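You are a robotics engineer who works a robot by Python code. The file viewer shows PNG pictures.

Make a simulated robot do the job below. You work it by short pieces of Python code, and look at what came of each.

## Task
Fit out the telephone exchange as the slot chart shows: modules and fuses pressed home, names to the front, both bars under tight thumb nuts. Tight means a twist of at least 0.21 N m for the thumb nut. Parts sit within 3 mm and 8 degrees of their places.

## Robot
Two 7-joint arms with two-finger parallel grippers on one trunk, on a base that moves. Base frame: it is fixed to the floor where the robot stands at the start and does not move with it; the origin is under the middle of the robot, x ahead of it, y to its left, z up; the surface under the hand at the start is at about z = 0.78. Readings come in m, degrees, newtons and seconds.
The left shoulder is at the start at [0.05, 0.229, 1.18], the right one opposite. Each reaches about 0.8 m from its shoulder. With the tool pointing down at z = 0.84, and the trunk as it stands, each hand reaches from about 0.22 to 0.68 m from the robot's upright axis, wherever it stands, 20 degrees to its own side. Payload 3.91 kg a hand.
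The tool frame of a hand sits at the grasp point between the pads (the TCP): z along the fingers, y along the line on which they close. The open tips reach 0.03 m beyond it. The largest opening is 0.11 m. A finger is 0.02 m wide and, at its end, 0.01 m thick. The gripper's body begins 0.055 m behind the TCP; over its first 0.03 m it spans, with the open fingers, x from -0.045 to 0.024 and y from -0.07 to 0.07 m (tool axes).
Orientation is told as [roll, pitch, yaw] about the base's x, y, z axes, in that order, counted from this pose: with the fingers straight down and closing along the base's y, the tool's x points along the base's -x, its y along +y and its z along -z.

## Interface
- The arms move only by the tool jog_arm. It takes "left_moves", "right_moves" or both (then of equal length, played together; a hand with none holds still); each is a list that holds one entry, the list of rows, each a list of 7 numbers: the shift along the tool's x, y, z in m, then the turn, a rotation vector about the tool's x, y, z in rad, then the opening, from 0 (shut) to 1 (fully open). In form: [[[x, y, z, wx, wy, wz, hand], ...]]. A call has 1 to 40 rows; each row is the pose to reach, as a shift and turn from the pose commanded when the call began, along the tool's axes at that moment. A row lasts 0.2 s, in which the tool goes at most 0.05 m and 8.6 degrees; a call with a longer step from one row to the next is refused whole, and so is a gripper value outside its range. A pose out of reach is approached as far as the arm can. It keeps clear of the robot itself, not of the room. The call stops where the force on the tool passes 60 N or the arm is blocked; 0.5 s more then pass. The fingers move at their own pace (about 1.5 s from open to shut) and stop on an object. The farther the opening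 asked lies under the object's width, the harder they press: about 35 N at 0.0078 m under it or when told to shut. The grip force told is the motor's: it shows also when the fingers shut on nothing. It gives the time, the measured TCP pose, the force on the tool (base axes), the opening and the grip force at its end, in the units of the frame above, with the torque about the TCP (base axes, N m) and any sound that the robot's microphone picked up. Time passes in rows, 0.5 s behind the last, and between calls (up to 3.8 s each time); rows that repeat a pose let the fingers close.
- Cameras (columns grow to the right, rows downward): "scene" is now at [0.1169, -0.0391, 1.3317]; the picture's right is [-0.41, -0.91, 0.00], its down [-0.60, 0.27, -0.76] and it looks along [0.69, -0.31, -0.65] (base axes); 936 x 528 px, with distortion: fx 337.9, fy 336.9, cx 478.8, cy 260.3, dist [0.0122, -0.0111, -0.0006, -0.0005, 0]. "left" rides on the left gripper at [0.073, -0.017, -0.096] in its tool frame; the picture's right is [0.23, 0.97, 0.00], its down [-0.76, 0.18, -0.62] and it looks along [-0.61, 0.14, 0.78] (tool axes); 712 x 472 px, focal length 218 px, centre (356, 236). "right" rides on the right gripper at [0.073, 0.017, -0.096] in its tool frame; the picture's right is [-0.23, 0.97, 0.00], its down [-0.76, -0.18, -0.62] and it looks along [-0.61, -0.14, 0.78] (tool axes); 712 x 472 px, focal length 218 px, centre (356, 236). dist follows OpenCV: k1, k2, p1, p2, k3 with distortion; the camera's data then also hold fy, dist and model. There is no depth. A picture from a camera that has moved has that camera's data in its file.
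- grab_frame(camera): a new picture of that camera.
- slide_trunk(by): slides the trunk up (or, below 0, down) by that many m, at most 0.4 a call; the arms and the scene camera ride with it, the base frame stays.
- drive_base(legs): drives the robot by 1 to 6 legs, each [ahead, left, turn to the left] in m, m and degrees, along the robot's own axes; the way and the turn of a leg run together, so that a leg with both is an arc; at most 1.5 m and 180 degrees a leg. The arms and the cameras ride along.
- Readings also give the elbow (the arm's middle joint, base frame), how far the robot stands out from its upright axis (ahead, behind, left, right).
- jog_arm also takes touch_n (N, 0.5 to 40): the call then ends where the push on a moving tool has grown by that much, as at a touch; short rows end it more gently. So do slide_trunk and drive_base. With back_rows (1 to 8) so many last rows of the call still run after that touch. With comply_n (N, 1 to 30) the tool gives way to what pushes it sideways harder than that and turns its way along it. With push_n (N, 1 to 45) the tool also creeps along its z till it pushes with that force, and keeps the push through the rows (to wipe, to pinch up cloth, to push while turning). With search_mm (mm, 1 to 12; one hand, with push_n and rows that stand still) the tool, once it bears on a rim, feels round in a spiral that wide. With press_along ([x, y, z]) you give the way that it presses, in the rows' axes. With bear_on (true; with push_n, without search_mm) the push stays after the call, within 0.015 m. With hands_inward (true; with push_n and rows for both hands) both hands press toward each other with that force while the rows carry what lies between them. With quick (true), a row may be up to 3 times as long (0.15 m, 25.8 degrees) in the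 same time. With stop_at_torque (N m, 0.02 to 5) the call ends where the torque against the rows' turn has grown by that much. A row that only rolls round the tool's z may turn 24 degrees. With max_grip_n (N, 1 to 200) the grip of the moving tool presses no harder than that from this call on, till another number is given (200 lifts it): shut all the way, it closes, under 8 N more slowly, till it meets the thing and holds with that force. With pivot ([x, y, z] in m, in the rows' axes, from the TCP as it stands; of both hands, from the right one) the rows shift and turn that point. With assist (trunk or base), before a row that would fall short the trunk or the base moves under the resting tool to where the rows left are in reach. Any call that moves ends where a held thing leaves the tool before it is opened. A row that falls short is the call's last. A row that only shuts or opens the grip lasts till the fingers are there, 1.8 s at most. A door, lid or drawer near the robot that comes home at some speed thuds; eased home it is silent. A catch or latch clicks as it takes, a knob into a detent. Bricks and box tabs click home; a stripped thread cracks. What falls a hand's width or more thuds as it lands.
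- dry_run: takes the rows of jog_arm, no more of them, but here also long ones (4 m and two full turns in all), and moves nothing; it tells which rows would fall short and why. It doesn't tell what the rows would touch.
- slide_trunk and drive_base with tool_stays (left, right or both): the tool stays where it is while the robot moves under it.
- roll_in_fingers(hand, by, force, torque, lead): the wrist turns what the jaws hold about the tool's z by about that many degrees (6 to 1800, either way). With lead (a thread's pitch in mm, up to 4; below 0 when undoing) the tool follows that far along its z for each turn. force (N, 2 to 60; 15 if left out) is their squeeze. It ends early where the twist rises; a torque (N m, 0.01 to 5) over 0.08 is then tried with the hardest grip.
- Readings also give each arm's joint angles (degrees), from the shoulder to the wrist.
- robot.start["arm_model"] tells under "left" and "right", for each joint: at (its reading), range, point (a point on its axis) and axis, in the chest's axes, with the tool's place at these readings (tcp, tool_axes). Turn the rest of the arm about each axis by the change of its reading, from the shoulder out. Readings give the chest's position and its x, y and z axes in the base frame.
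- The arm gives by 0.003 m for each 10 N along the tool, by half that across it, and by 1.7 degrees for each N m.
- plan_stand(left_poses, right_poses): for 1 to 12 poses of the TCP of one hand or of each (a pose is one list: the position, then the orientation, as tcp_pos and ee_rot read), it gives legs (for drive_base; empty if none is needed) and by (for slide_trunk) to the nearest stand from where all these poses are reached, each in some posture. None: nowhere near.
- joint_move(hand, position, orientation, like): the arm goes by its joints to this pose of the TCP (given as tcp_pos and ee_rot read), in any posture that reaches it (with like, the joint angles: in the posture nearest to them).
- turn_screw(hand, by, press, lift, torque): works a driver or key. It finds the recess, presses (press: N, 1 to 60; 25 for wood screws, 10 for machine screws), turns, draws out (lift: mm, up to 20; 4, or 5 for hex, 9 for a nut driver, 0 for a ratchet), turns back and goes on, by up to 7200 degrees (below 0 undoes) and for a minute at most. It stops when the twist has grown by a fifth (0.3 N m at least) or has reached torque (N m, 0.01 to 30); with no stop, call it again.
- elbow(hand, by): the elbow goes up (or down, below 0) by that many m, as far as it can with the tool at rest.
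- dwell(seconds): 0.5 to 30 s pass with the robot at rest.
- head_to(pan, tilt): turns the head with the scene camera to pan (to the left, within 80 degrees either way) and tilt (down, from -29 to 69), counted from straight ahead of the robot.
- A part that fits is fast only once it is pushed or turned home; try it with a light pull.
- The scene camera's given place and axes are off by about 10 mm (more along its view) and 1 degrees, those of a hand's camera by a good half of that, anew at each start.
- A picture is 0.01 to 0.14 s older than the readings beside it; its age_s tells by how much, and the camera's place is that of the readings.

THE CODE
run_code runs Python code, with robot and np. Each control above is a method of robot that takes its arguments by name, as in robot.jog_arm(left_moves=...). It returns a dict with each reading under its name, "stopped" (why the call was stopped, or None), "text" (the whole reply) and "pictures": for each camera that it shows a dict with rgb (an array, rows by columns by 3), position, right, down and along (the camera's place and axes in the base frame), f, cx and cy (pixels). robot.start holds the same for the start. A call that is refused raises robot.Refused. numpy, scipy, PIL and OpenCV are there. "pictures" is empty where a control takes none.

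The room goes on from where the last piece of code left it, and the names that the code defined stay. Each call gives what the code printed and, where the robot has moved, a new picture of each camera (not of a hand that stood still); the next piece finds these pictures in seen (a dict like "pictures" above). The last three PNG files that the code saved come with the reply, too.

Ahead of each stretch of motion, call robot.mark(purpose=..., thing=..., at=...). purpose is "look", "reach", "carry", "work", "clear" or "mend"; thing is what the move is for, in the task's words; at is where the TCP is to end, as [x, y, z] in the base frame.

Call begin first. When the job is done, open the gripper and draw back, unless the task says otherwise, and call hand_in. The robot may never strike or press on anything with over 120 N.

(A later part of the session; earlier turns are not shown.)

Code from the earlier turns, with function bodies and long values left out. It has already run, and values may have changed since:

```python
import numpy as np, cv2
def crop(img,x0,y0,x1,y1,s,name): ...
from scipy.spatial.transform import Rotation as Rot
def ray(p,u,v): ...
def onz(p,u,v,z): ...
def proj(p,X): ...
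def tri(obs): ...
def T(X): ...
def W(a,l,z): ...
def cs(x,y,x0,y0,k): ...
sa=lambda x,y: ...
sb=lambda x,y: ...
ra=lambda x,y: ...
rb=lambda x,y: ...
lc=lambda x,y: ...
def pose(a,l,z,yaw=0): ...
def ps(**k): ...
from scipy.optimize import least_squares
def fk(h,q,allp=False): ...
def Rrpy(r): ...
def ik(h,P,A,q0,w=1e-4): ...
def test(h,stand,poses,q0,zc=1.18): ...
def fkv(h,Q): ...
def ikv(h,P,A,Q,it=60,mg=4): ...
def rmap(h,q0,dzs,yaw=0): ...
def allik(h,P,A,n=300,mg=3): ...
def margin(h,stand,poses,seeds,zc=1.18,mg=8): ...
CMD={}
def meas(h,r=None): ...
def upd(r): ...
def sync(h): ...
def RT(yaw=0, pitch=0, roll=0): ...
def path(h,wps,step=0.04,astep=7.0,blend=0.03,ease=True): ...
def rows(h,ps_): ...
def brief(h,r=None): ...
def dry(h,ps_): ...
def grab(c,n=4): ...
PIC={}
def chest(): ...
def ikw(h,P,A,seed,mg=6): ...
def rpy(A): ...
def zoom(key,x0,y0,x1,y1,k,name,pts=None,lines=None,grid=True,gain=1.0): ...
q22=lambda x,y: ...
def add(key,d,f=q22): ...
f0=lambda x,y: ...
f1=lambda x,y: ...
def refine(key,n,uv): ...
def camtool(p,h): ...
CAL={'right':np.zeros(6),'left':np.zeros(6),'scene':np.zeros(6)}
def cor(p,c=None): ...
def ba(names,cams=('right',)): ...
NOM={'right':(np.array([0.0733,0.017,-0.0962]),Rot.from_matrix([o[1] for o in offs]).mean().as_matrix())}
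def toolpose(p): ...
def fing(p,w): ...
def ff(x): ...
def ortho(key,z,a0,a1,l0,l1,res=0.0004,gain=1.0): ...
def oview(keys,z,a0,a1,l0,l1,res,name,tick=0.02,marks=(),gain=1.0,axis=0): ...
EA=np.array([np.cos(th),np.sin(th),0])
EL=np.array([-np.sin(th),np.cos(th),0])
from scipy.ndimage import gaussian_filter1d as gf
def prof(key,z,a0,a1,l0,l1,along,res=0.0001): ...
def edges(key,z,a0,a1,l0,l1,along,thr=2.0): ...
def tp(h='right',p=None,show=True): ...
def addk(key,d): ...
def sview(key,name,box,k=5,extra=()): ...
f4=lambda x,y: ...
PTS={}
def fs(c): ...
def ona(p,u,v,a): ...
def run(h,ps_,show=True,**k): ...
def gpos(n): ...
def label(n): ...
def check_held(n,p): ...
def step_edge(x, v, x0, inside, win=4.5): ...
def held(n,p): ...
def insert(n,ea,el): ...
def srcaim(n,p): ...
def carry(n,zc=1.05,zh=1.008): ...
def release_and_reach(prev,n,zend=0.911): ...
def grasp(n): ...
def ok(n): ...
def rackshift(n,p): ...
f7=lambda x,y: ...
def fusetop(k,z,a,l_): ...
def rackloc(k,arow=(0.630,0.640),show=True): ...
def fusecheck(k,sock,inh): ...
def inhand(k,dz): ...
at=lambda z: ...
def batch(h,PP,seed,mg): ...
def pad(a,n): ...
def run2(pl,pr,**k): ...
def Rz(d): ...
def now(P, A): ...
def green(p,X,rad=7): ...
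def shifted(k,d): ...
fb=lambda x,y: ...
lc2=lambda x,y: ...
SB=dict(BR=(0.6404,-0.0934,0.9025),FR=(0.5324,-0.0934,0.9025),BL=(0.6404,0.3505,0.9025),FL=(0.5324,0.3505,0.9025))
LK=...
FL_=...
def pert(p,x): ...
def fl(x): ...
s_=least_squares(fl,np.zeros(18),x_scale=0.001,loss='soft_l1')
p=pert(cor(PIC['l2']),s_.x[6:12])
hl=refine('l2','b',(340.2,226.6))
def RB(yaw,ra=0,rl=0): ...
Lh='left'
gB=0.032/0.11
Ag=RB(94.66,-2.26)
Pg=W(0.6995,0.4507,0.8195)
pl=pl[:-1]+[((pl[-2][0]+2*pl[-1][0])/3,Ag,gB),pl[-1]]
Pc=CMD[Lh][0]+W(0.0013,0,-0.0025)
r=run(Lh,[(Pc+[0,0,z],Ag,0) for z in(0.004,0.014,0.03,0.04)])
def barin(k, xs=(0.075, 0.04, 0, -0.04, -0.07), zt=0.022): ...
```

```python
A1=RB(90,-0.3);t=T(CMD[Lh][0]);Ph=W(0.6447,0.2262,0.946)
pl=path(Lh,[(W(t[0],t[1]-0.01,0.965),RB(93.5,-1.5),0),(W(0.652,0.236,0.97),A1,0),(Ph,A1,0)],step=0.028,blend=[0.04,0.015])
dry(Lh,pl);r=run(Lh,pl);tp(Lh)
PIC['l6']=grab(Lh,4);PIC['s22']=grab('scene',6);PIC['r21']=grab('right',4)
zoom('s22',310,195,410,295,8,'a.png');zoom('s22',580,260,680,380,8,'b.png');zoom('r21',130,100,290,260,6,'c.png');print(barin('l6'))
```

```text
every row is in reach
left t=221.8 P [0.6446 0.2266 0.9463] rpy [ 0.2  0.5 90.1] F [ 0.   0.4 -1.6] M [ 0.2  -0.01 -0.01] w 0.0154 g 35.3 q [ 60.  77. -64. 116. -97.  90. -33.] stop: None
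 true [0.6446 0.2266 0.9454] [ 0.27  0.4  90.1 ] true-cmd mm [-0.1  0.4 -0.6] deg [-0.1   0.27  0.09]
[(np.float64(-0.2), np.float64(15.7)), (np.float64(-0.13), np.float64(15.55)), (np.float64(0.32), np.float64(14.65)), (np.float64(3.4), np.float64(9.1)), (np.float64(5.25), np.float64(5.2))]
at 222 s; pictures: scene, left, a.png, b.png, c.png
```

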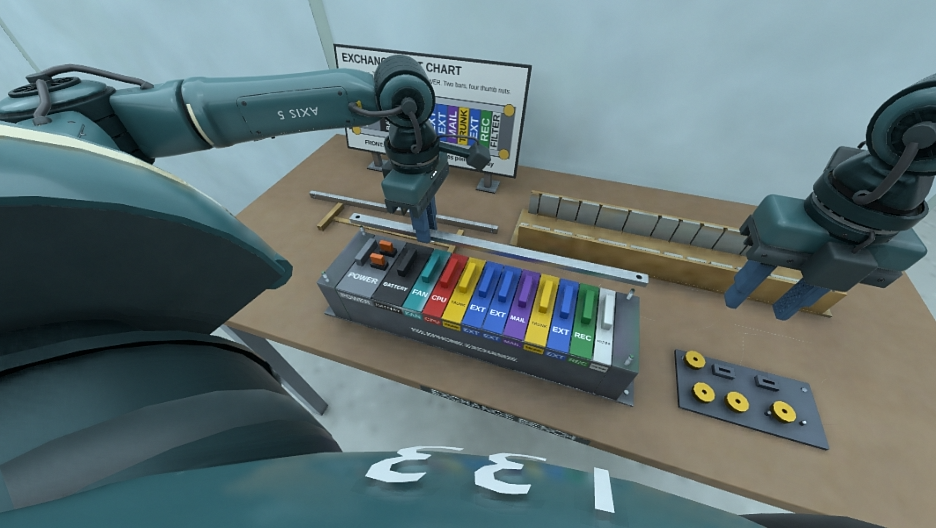

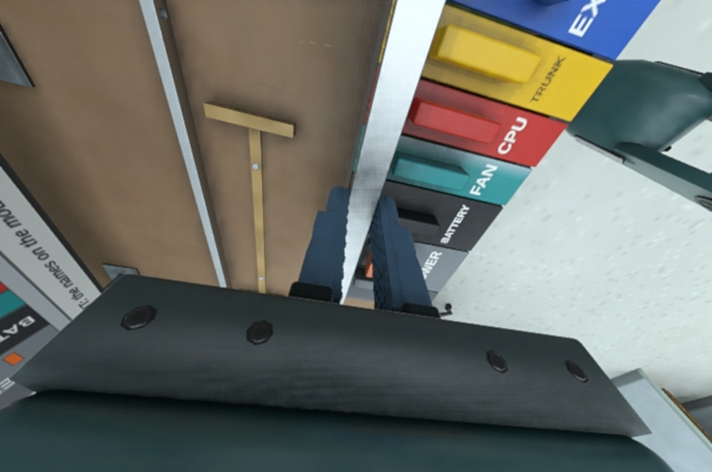

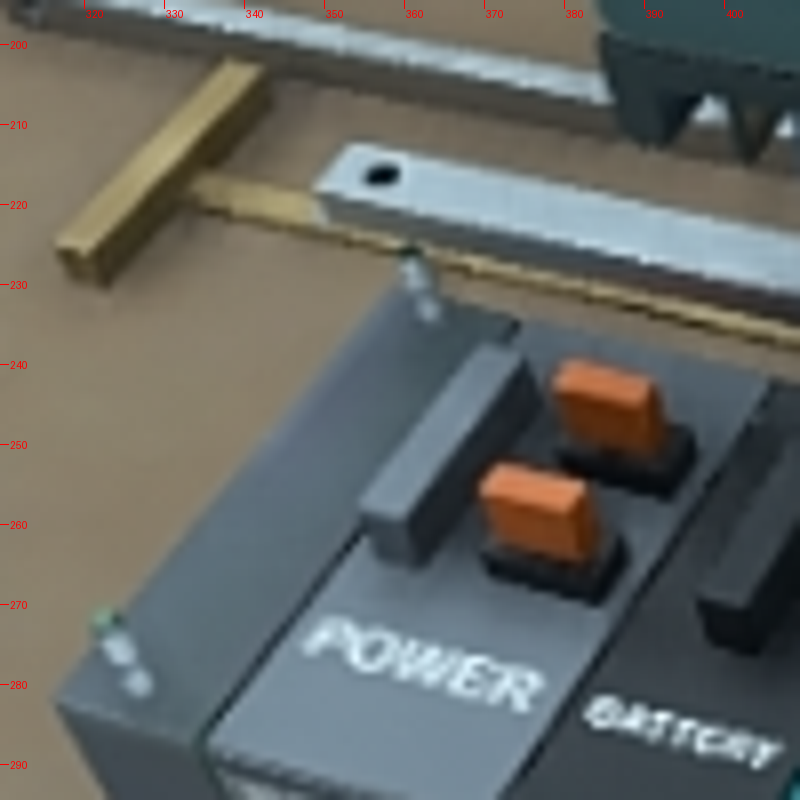

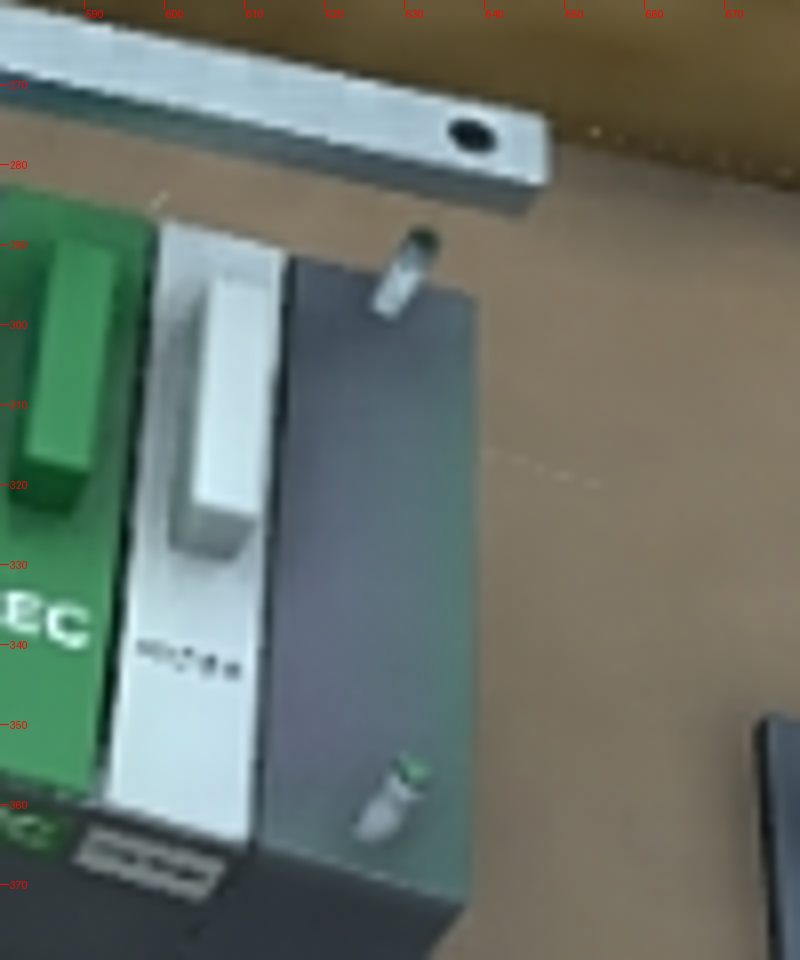

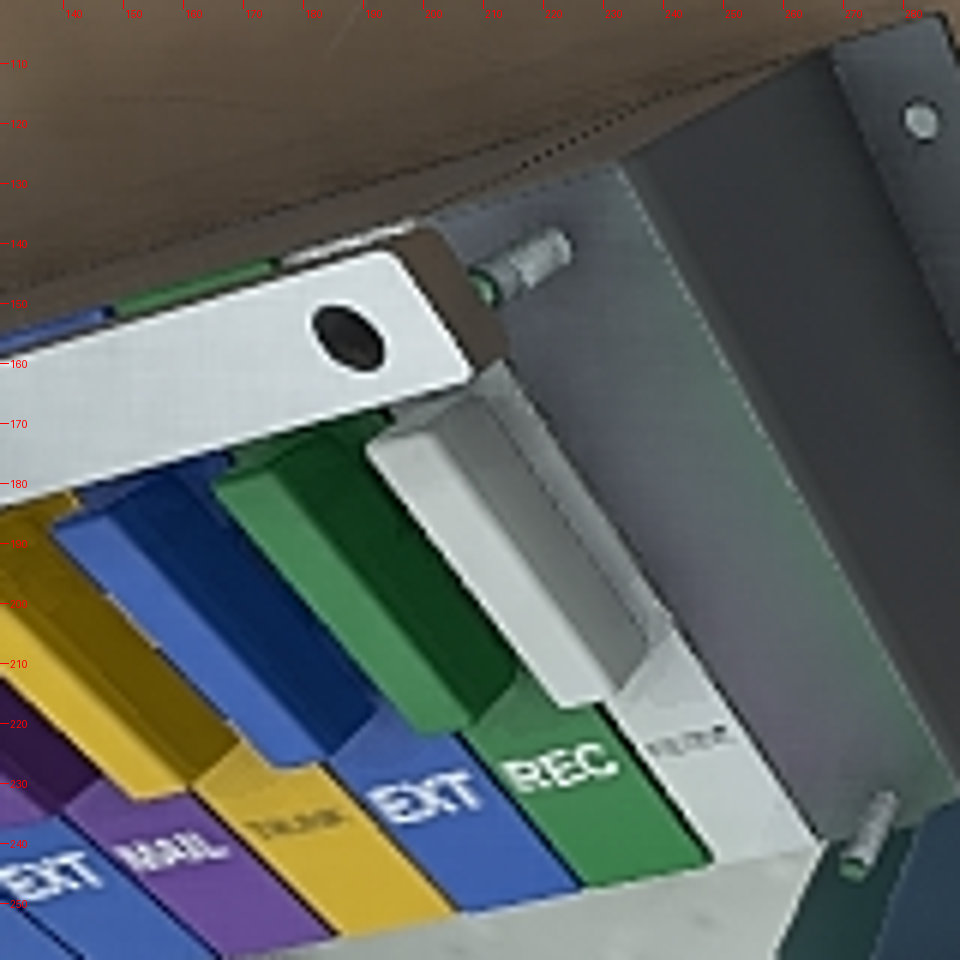

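```python
fa=lambda x,y:cs(x,y,310,195,8);fb=lambda x,y:cs(x,y,580,260,8)
REF={'scene':PIC['s22'],'right':PIC['r20']}
SF=[(SB['BL'],fa(409,257)),(SB['FL'],fa(106,621)),((0.5244,0.3665,0.8805),fa(55,703)),(SB['BR'],fb(423,241)),(SB['FR'],fb(412,769)),((0.6484,-0.1094,0.8805),fb(477,297)),((0.5244,-0.1094,0.8805),fb(468,902)),((0.5244,-0.0755,0.8805),fb(255,848)),
    ((0.5843,0.2889,0.9055),fa(538,486)),((0.6143,0.2889,0.9055),fa(606,382))]
for n,uv in dict(b_nA=(695,359),b_nB=(703.5,392),b_nC=(737,401),b_nD=(784,412)).items():SF.append((T(PTS[n]),refine('s22',n,uv)))
fr=lambda x,y:cs(x,y,150,80,6)
RF=[(SB['BR'],(209.06,147.67)),(SB['FR'],(271.44,245.0)),((0.6484,-0.1094,0.8805),fr(497,282)),((0.6314,-0.1229,0.786),fr(801,240)),((0.5414,-0.1229,0.786),fr(961,632)),((0.5244,-0.0746,0.8805),fr(703,961))]
for n in('b_nA','b_nB','b_nC','b_nD'):RF.append((T(PTS[n]),refine('r20',n,proj(cor(PIC['r20']),PTS[n])[0]+[0,1])))
FEAT={'scene':SF,'right':RF}
def match(ref,img,uv,guess,r=5,s=4):
    G0=ref.astype(np.float32);G1=img.astype(np.float32)
    t=cv2.getRectSubPix(G0,(2*r+1,2*r+1),tuple(map(float,uv)));gx,gy=int(round(guess[0])),int(round(guess[1]))
    w=cv2.getRectSubPix(G1,(2*(r+s)+1,2*(r+s)+1),(float(gx),float(gy)));m=cv2.matchTemplate(w,t,cv2.TM_CCOEFF_NORMED)
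    j,i=np.unravel_index(np.argmax(m),m.shape)
    if not(0<i<2*s and 0<j<2*s):return None,0
    q=lambda a,b,c:0.5*(a-c)/(a-2*b+c)
    return np.array([gx+i-s+q(*m[j,i-1:i+2]),gy+j-s+q(*m[j-1:j+2,i])]),m[j,i]
def pnp(p,obs,sr=0.3,st=0.004,show=True):
    X=np.array([W(*x) for x,u in obs]);U=np.array([u for x,u in obs])
    s=least_squares(lambda d:np.r_[(proj(pert(p,d),X)-U).ravel()/0.4,d[:3]/np.radians(sr),d[3:]/st],np.zeros(6),loss='soft_l1',x_scale=0.001)
    if show:print(' pnp',len(obs),np.round(np.degrees(s.x[:3]),2),np.round(T(s.x[3:])*1000,1),'res',np.round(s.fun[:-6]*0.4,1))
    return pert(p,s.x)
pS=pnp(cor(PIC['s22']),SF,sr=2,st=0.02);pR=pnp(cor(PIC['r20']),RF,sr=0.15,st=0.002)
def loc(k,show=False):
    p=PIC[k];c=p['cam'];obs=[];p0=cor(p);pr=cor(REF[c])
    for X,uv in FEAT[c]:
        g=np.array(uv)+proj(p0,W(*X))[0]-proj(pr,W(*X))[0];u,sc=match(REF[c]['rgb'],p['rgb'],uv,g)
        if sc>0.93:obs.append((X,u))
    return pnp(p0,obs,*( (2,0.02) if c=='scene' else (0.15,0.002)),show=show)
def hole(k,uv,r=7):
    G=PIC[k]['rgb'].astype(np.float32).mean(2);uv=np.array(uv,float)
    x,y=int(round(uv[0])),int(round(uv[1]));P_=G[y-r:y+r+1,x-r:x+r+1];hi=np.percentile(P_,85);lo=P_[r-1:r+2,r-1:r+2].min()
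    n,lab=cv2.connectedComponents((P_<(hi+lo)/2).astype(np.uint8));j,i=np.unravel_index(np.argmin(P_[r-2:r+3,r-2:r+3]),(5,5));m=(lab==lab[j+r-2,i+r-2])
    m=cv2.dilate(m.astype(np.uint8),np.ones((3,3)))>0;w=np.clip((hi-P_)/(hi-lo)*1.6-0.3,0,1)*m;yy,xx=np.mgrid[-r:r+1,-r:r+1]
    return np.array([x+(w*xx).sum()/w.sum(),y+(w*yy).sum()/w.sum()])
def ends(ks,kr,uL,uR,uRr,row='B'):
    ps_,pr_=loc(ks),loc(kr);uL,uR,uRr=hole(ks,uL,4),hole(ks,uR,5),hole(kr,uRr,9)
    XR,e=tri([(ps_,*uR),(pr_,*uRr)]);o,d=ray(ps_,*uL);ts=np.linspace(0.3,0.9,6001);Xs=o+ts[:,None]*d;XL=Xs[np.argmin(np.abs(np.linalg.norm(Xs-XR,axis=1)-0.4439))]
    dR=(T(XR)-SB[row+'R'])*1000;dL=(T(XL)-SB[row+'L'])*1000
    print(' hole tops minus stud tops, mm: right',np.round(dR,1),'miss',np.round(np.array(e)*1000,1),'left',np.round(dL,1),'px',np.round(uL,1),np.round(uR,1),np.round(uRr,1))
    return dR,dL,uL,uR,uRr
loc('r21',True)
E=ends('s22','r21',fa(382,176),fb(472,135),cs(349,338,130,100,6))
p=loc('r21');z=0.9025+E[0][2]/1000
print('hole edge',[T(onz(p,*cs(*uv,130,100,6),z)) for uv in[(312,320),(385,352),(338,305),(362,372)]],'corners',[T(onz(p,*cs(*uv,130,100,6),z)) for uv in[(392,249),(474,377)]],T(onz(p,*cs(512,352,130,100,6),z-0.01)),T(onz(p,*cs(512,352,130,100,6),z-0.008)))
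tl=T(tp(Lh,p=PIC['l6'])[0])
print(edges('l6',0.8805,0.515,0.535,0.17,0.18,'a',3),edges('l6',0.8805,0.515,0.535,0.24,0.25,'a',3),edges('l6',0.8805,0.53,0.54,0.11,0.30,'l',3)[0])
```

```text
pnp 14 [0.01 0.42 0.03] [3.6 1.5 2.8] res [ 0.4 -0.6  0.2 -0.2 -0.5  0.   0.2 -0.4  0.   0.  -0.1  0.1  0.4  0.7 -0.9 -0.4 -0.5  0.5  0.3  0.6 -0.3 -0.2  0.2  0.3  0.1  0.1 -0.1 -0.2]
 pnp 10 [-0.   -0.    0.13] [ 1.3 -1.3  0.5] res [-0.1  0.5 -0.  -0.2  0.1 -0.3  0.5  0.1  0.3  0.2 -0.8  0.8 -0.2 -0.   0.4 -1.   0.  -0.4 -0.2  0.1]
 pnp 4 [-0.01 -0.02  0.08] [ 1.5 -1.2  1.8] res [ 0.6 -0.  -0.2  0.3  0.   0.1 -0.1 -0.5]
 hole tops minus stud tops, mm: right [ 2.8  0.8 25.8] miss [0.4 0.4] left [-0.2  0.7 20.8] px [357.3 216.4] [638.5 276.6] [187.7 155.9]
hole edge [array([ 0.6463, -0.0894,  0.9283]), array([ 0.641 , -0.0953,  0.9283]), array([ 0.6471, -0.0937,  0.9283]), array([ 0.6396, -0.0908,  0.9283])] corners [array([ 0.6511, -0.1042,  0.9283]), array([ 0.6358, -0.1037,  0.9283])] [ 0.6355 -0.1031  0.9183] [ 0.6359 -0.1045  0.9203]
 true [0.6446 0.2266 0.9454] [ 0.27  0.4  90.1 ] true-cmd mm [-0.1  0.4 -0.6] deg [-0.1   0.27  0.09]
(array([528.1]), array([11.5])) (array([528.6]), array([11.9])) [271.6 220.1 189.7 188.2 160.1 158.4 130.3 128.4]
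at 222 s; pictures: none, as the robot has not moved
```

```python
def nudge(h,da=0,dl=0,dz=0,yaw=0,ra=0,rl=0,about=None):
    P_,A_,g=CMD[h];Rm=Rot.from_rotvec(np.radians(ra)*EA+np.radians(rl)*EL+[0,0,np.radians(yaw)]).as_matrix()
    c=P_ if about is None else P_+W(*about)
    return (c+Rm@(P_-c)+W(da,dl,dz),Rm@A_,g)
def look(tag,row='B',dz=0):
    global E
    PIC['s'+tag]=grab('scene',5);PIC['r'+tag]=grab('right',3)
    ps_,pr_=loc('s'+tag),loc('r'+tag)
    XL=W(*(np.array(SB[row+'L'])+[0,0,(E[1][2]+dz)/1000]));XR=W(*(np.array(SB[row+'R'])+[0,0,(E[0][2]+dz)/1000]))
    E=ends('s'+tag,'r'+tag,proj(ps_,XL)[0],proj(ps_,XR)[0],proj(pr_,XR)[0],row)
q1=nudge(Lh,-0.0006,-0.0007,-0.004,yaw=-0.39);q2=(q1[0]+[0,0,-0.0035],q1[1],0)
r=run(Lh,[q1,q2],touch_n=3);tp(Lh);look('23',dz=-7.5)
```

```text
left t=223.2 P [0.6457 0.2269 0.9383] rpy [ 0.4 -0.1 89.5] F [-0.1 -0.  -1.8] M [ 0.17 -0.01 -0.01] w 0.0154 g 35.1 q [ 60.  77. -65. 116. -98.  89. -34.] stop: None
 true [0.6442 0.2266 0.938 ] [ 0.37  0.05 89.45] true-cmd mm [ 0.1  1.1 -0.5] deg [ 0.26  0.37 -0.16]
 hole tops minus stud tops, mm: right [-0.6  0.4 16.1] miss [0.4 0.4] left [ 0.1  0.3 13.7] px [358.8 219.5] [636.5 282.7] [198.9 155.8]
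at 223 s; pictures: scene, left
```

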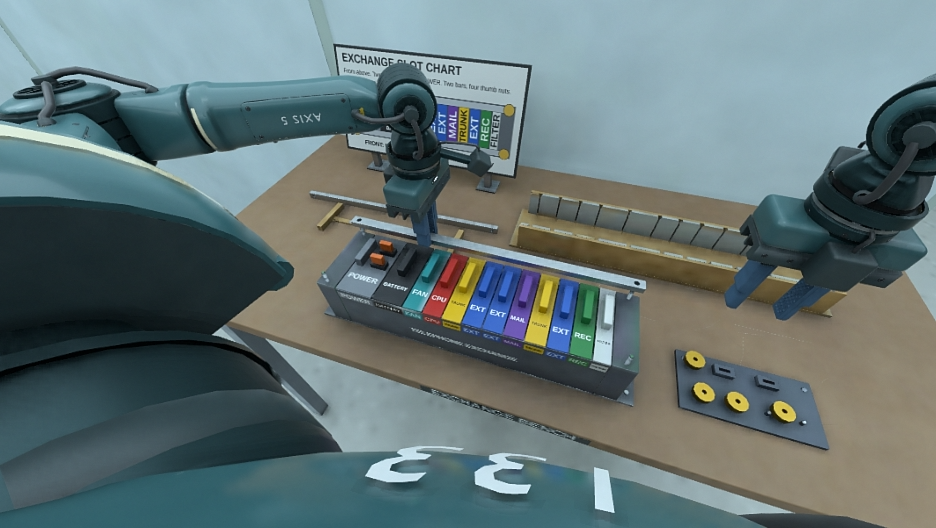

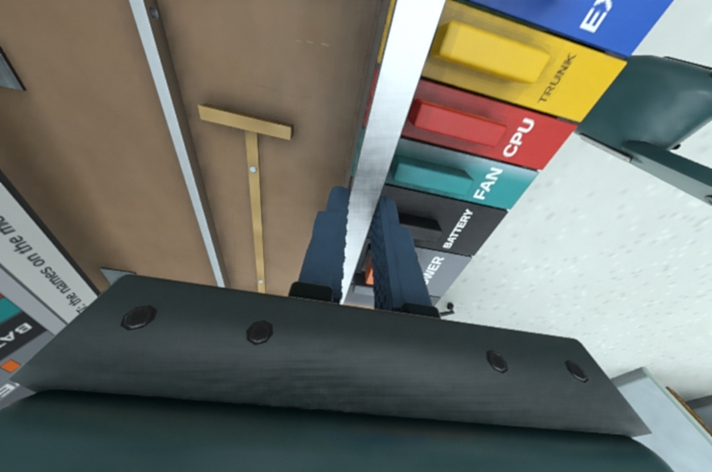

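```python
q=nudge(Lh,0.0001,-0.0003,0,yaw=0.04)
r=run(Lh,[(q[0]+[0,0,-z],q[1],0) for z in(0.003,0.006,0.009,0.012,0.015)],touch_n=3);tp(Lh)
PIC['s24']=grab('scene',5);PIC['r24']=grab('right',3)
zoom('s24',330,200,400,260,10,'a.png');zoom('r24',160,110,260,190,8,'b.png')
```

```text
left t=224.6 P [0.6436 0.2251 0.923 ] rpy [ 0.3 -0.1 89.6] F [-0.2  1.5 -1.3] M [ 0.27  0.   -0.01] w 0.0154 g 34.9 q [ 58.  76. -66. 116. -99.  87. -33.] stop: None
 true [0.6436 0.2252 0.9229] [ 0.23 -0.01 89.68] true-cmd mm [-0.6  0.  -0.6] deg [0.32 0.22 0.03]
at 225 s; pictures: scene, left, a.png, b.png
```

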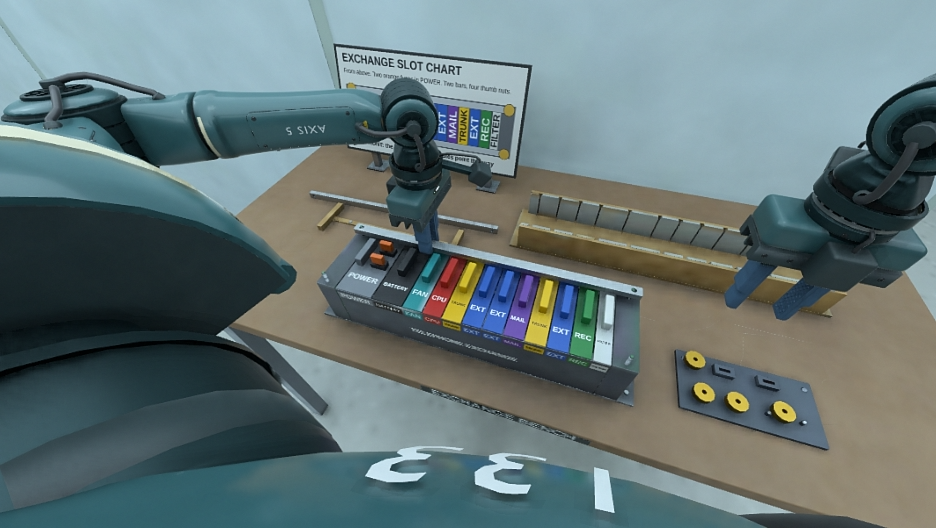

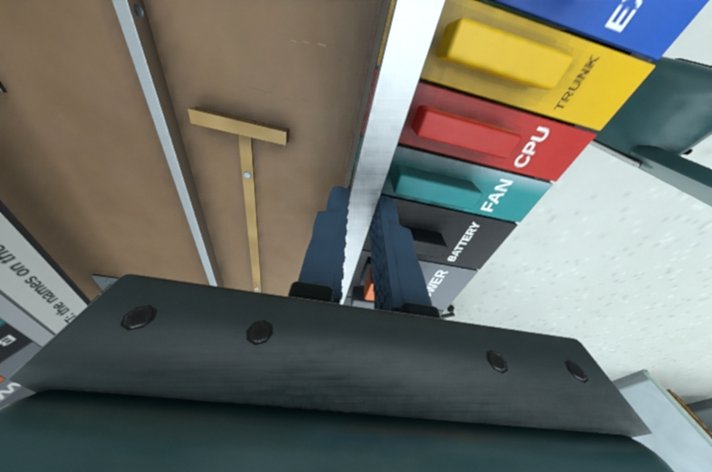

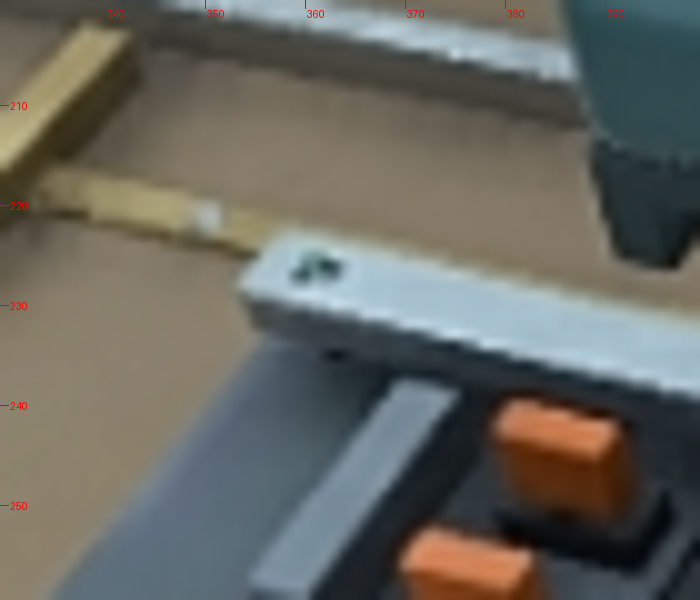

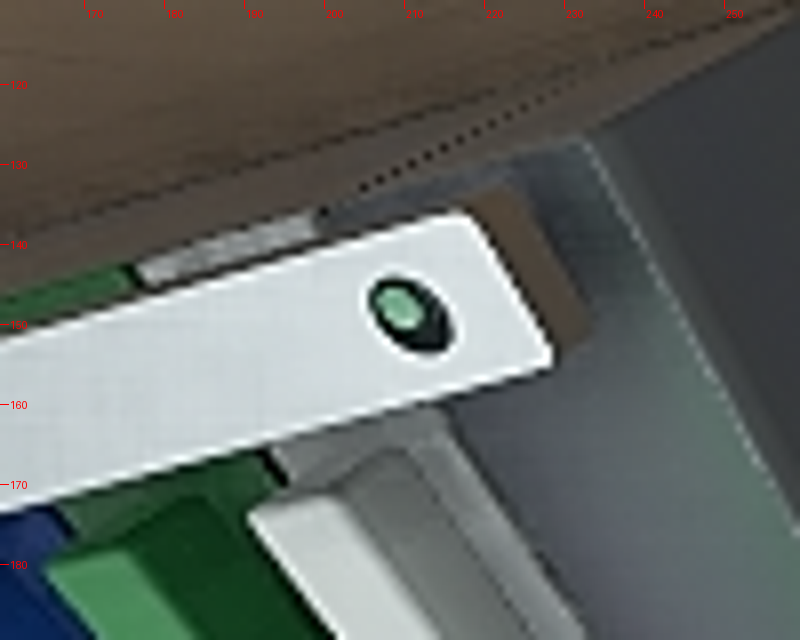

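```python
q=nudge(Lh,0,0.0003,0)
r=run(Lh,[(q[0]+[0,0,-z],q[1],0) for z in(0.004,0.008,0.011,0.0135)],touch_n=4);tp(Lh)
PIC['s25']=grab('scene',5);PIC['r25']=grab('right',3)
zoom('s25',330,200,460,280,9,'a.png');zoom('r25',160,110,260,190,8,'b.png')
oview(['l3','l6'],0.796,0.76,0.86,0.12,0.64,0.00035,'c.png')
for k,ls in(('l2',(0.40,0.5,0.6)),('l6',(0.17,0.25,0.35,0.42))):
    for l_ in ls:print(k,l_,edges(k,0.796,0.795,0.845,l_-0.004,l_+0.004,'a',1.5))
```

```text
left t=226.1 P [0.645  0.2264 0.9129] rpy [ 0.3  0.1 89.6] F [-0.5  1.2 -1.3] M [ 0.22 -0.05 -0.03] w 0.0154 g 35.3 q [  57.   76.  -66.  116. -100.   85.  -34.] stop: stopped in row 4 (left hand): the force on the tool changed by as much as was asked; the commanded pose now lies on the row's line, as far along as the tool got
   {'stopped in row 4 (left hand)': "the force on the tool changed by as much as was asked; the commanded pose now lies on the row's line, as far along as the tool got"}
 true [0.644  0.2267 0.9124] [ 0.35  0.25 89.66] true-cmd mm [-0.2  1.2  0. ] deg [0.05 0.35 0.01]
l2 0.4 (array([823.2, 813.1, 808.2]), array([13.5, 15.6,  1.8]))
l2 0.5 (array([820.9, 810.2]), array([ 9.6, 10.5]))
l2 0.6 (array([818., 808., 804.]), array([7.1, 7.7, 2.1]))
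l6 0.17 (array([827.2, 817.1, 809.7, 807.8]), array([ 9.1, 13.2,  3.1,  2.4]))
l6 0.25 (array([825.1, 814.9, 805.6]), array([ 7.8, 10.6,  1.8]))
l6 0.35 (array([822.5, 812.1, 802.8]), array([5.9, 8.8, 1.6]))
l6 0.42 (array([820.8, 810.2, 801.1]), array([5.8, 7.6, 1.5]))
at 226 s; pictures: scene, left, a.png, b.png, c.png
```

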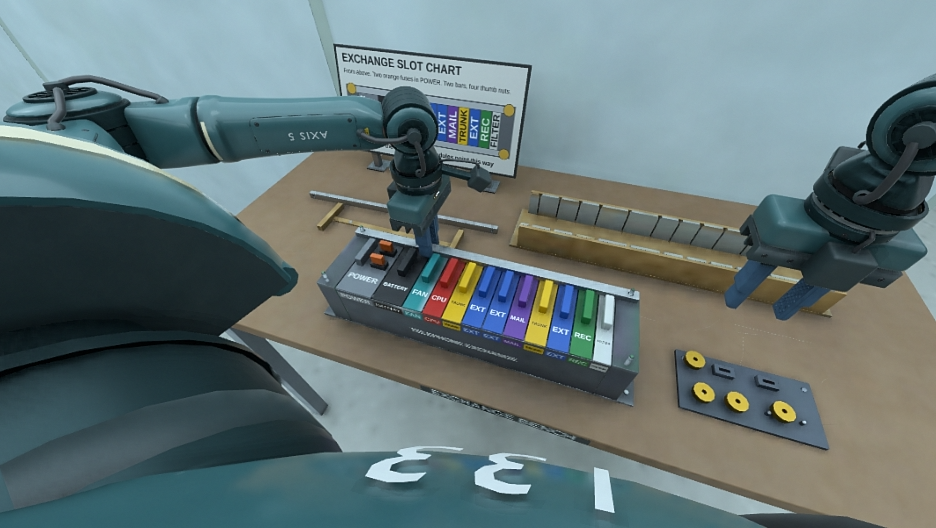

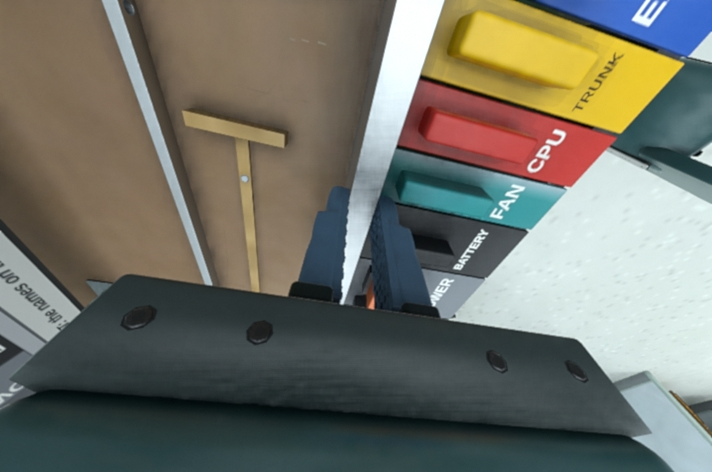

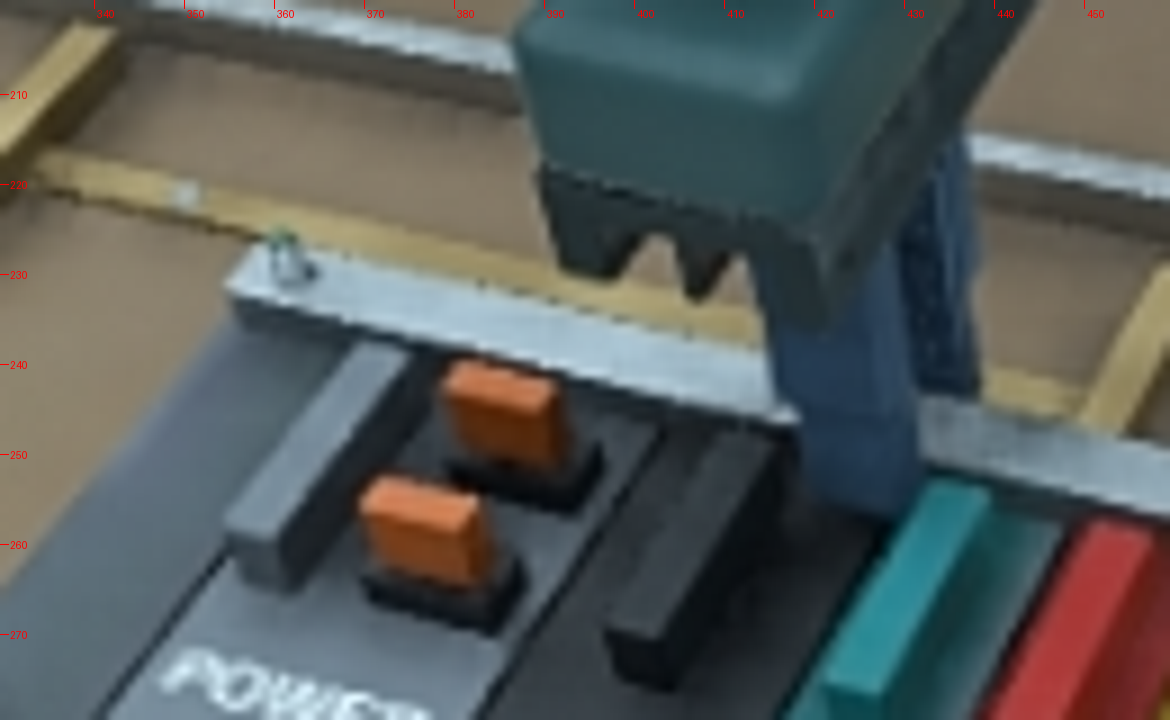

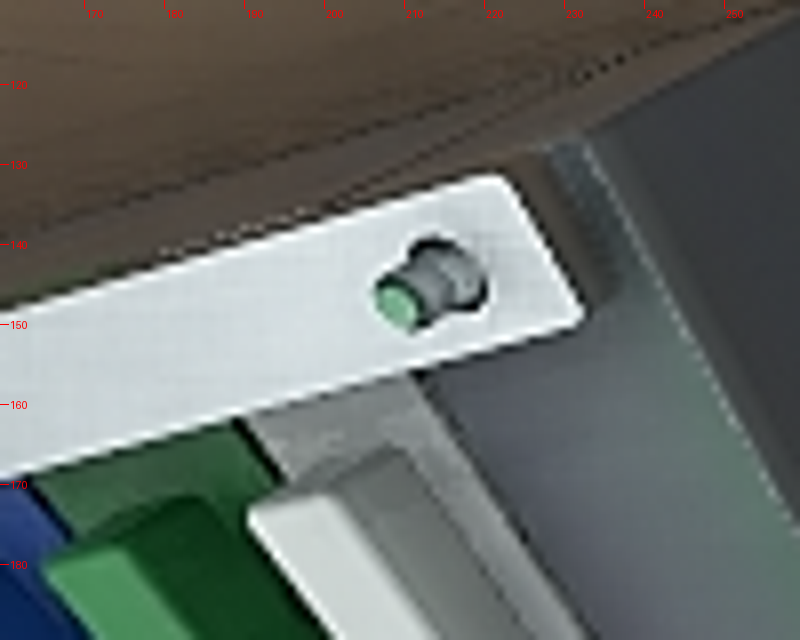

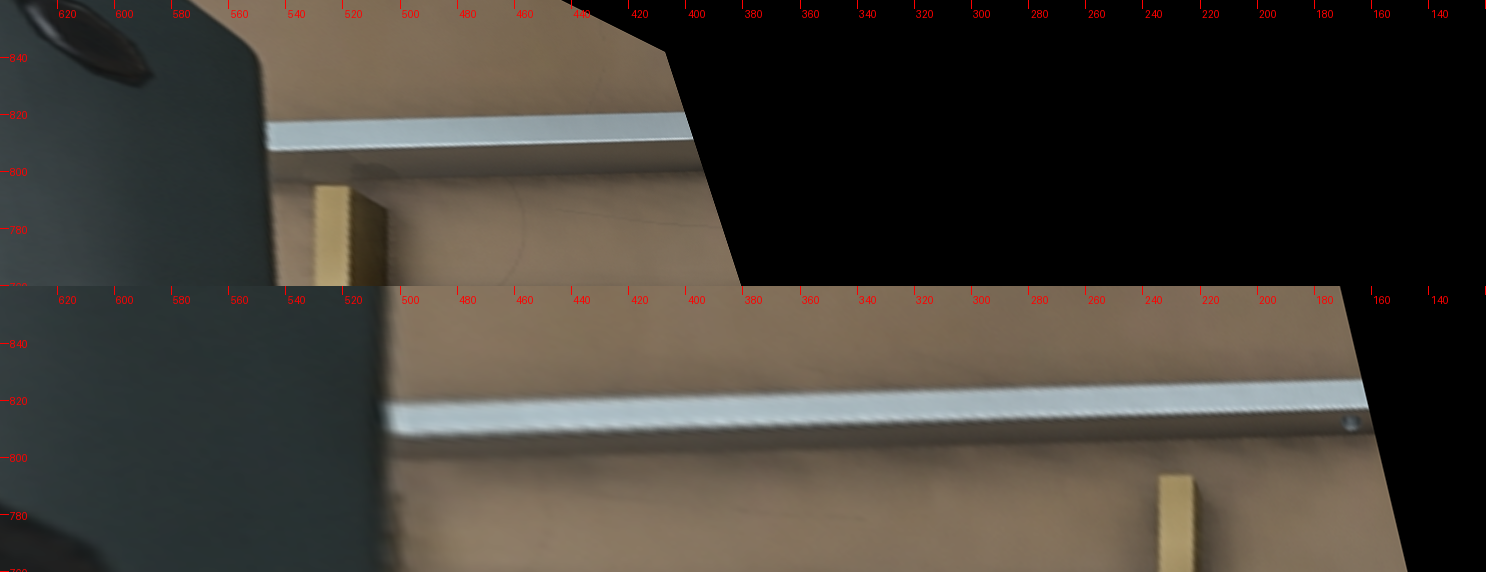

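```python
P_,A_,_=CMD[Lh];t=T(P_);g4=0.021/0.11;g5=0.036/0.11;A2=RB(91.5)
robot.mark(purpose='clear',thing='first bar',at=list(map(float,W(t[0],t[1],0.96))))
Pg=W(0.8245,0.389,0.8205)
pl=[(P_,A_,g4)]+path(Lh,[(W(t[0],t[1],0.965),A_,g4),(W(0.75,0.33,0.95),A2,g5),(W(0.8235,0.388,0.875),A2,g5),(Pg,A2,g5)],step=0.038,blend=[0.022,0.05,0.025])
pl=[pl[0]]+[(p,a,max(g,g4)) for p,a,g in pl[1:]]
pl=pl[:-1]+[((pl[-2][0]+2*pl[-1][0])/3,A2,g5),pl[-1]]
d=dry(Lh,pl);assert 'every row' in d['text']
dry(Lh,pl+[(Pg+W(0.022,0,0.005),A2,g5)])
run(Lh,pl[:1]);robot.mark(purpose='reach',thing='second bar',at=list(map(float,Pg)))
r=run(Lh,pl[1:]);tp(Lh)
PIC['l7']=grab(Lh,4);PIC['r26']=grab('right',3)
for l_ in(0.31,0.34,0.37,0.39):print(l_,edges('l7',0.796,0.80,0.835,l_-0.003,l_+0.003,'a',2))
oview(['l7'],0.7853,0.72,0.87,0.26,0.54,0.00025,'a.png',marks=[(0.7548,0.4788),(0.7548,0.2775)]);zoom('r26',160,110,260,190,8,'b.png')
```

```text
every row is in reach
every row is in reach
left t=226.6 P [0.6444 0.2248 0.9133] rpy [ 0.3  0.  89.6] F [ 0.6  0.9 -0.5] M [-0.   -0.02  0.  ] w 0.0212 g 0.0 q [  57.   76.  -66.  116. -100.   85.  -34.] stop: None
   {'left_mean force': [-0.12, 0.53, -0.93], 'right_mean force': [-0.17, 0.42, 0.57]}
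left t=229.7 P [0.8232 0.3904 0.8221] rpy [ 0.1 -0.1 91.6] F [-0.   0.3  0. ] M [-0.02  0.02  0.01] w 0.0365 g 0.0 q [  59.   55.  -64.   43. -102.   77.  -85.] stop: None
 true [0.8234 0.3905 0.8218] [ 0.09 -0.07 91.65] true-cmd mm [-1.1  1.5  1.3] deg [0.06 0.09 0.15]
0.31 (array([826.4, 816.8]), array([28., 24.]))
0.34 (array([825.6, 815.9]), array([21.5, 18.8]))
0.37 (array([824.7, 815. ]), array([16.6, 13. ]))
0.39 (array([824.2, 814.5, 805.5]), array([22.1, 17.3,  6.5]))
at 230 s; pictures: scene, left, a.png, b.png
```

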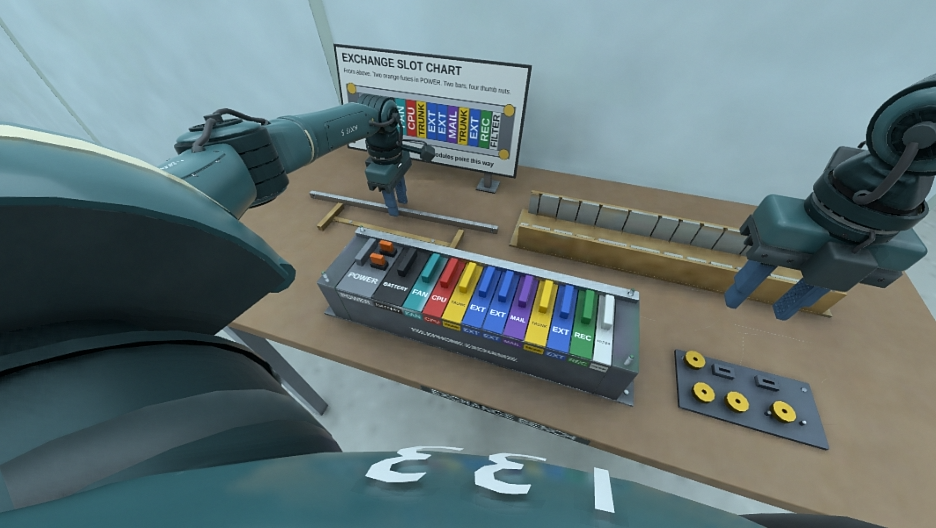

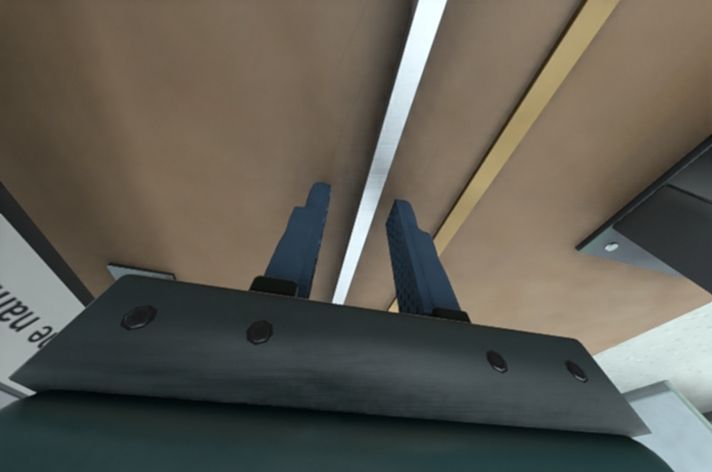

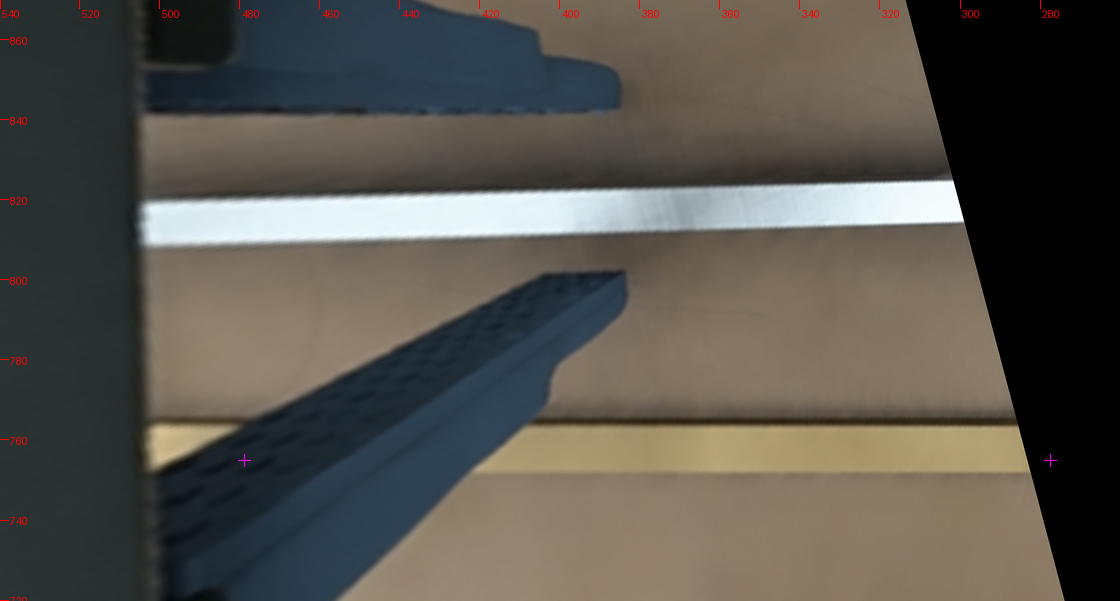

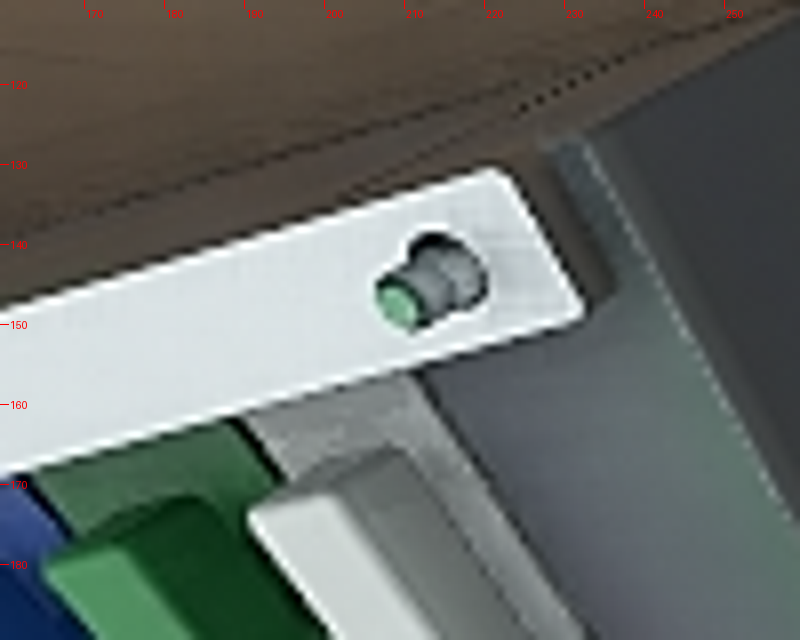

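```python
P_,A_,g=CMD[Lh];u=W(np.cos(0.026),np.sin(0.026),0)
robot.mark(purpose='work',thing='second bar (roll it flat)',at=list(map(float,P_+u*0.025+[0,0,0.0035])))
r=run(Lh,[(P_+u*a/1000+[0,0,z/1000],A_,g) for a,z in[(5,-1.5),(9.5,-2),(12.5,0.3),(16,2.4),(20,3.3),(25,3.5)]]);tp(Lh)
PIC['l8']=grab(Lh,4);PIC['s27']=grab('scene',5)
for l_ in(0.31,0.34,0.37,0.39,0.45):print(l_,edges('l8',0.790,0.81,0.86,l_-0.003,l_+0.003,'a',3))
zoom('s27',295,170,515,250,6,'a.png')
```

```text
left t=231.4 P [0.8479 0.3917 0.8262] rpy [ 0.1 -0.1 91.6] F [-0.3  0.6 -0.4] M [ 0.   -0.03 -0.02] w 0.0365 g 0.0 q [  65.   46.  -64.   24. -104.   77.  -94.] stop: None
 true [0.847  0.3917 0.8236] [ 0.1  -0.16 91.74] true-cmd mm [-2.5  2.  -0.4] deg [0.16 0.1  0.24]
0.31 (array([848.6, 833.1]), array([28.7, 22.3]))
0.34 (array([847.6, 832.1]), array([22.4, 17.1]))
0.37 (array([846.6, 831. ]), array([15.7, 11.2]))
0.39 (array([846. , 830.5, 827.1]), array([20.9,  7.7,  6.4]))
0.45 (array([844. , 828.2]), array([19.4, 14.7]))
at 232 s; pictures: scene, left, a.png
```

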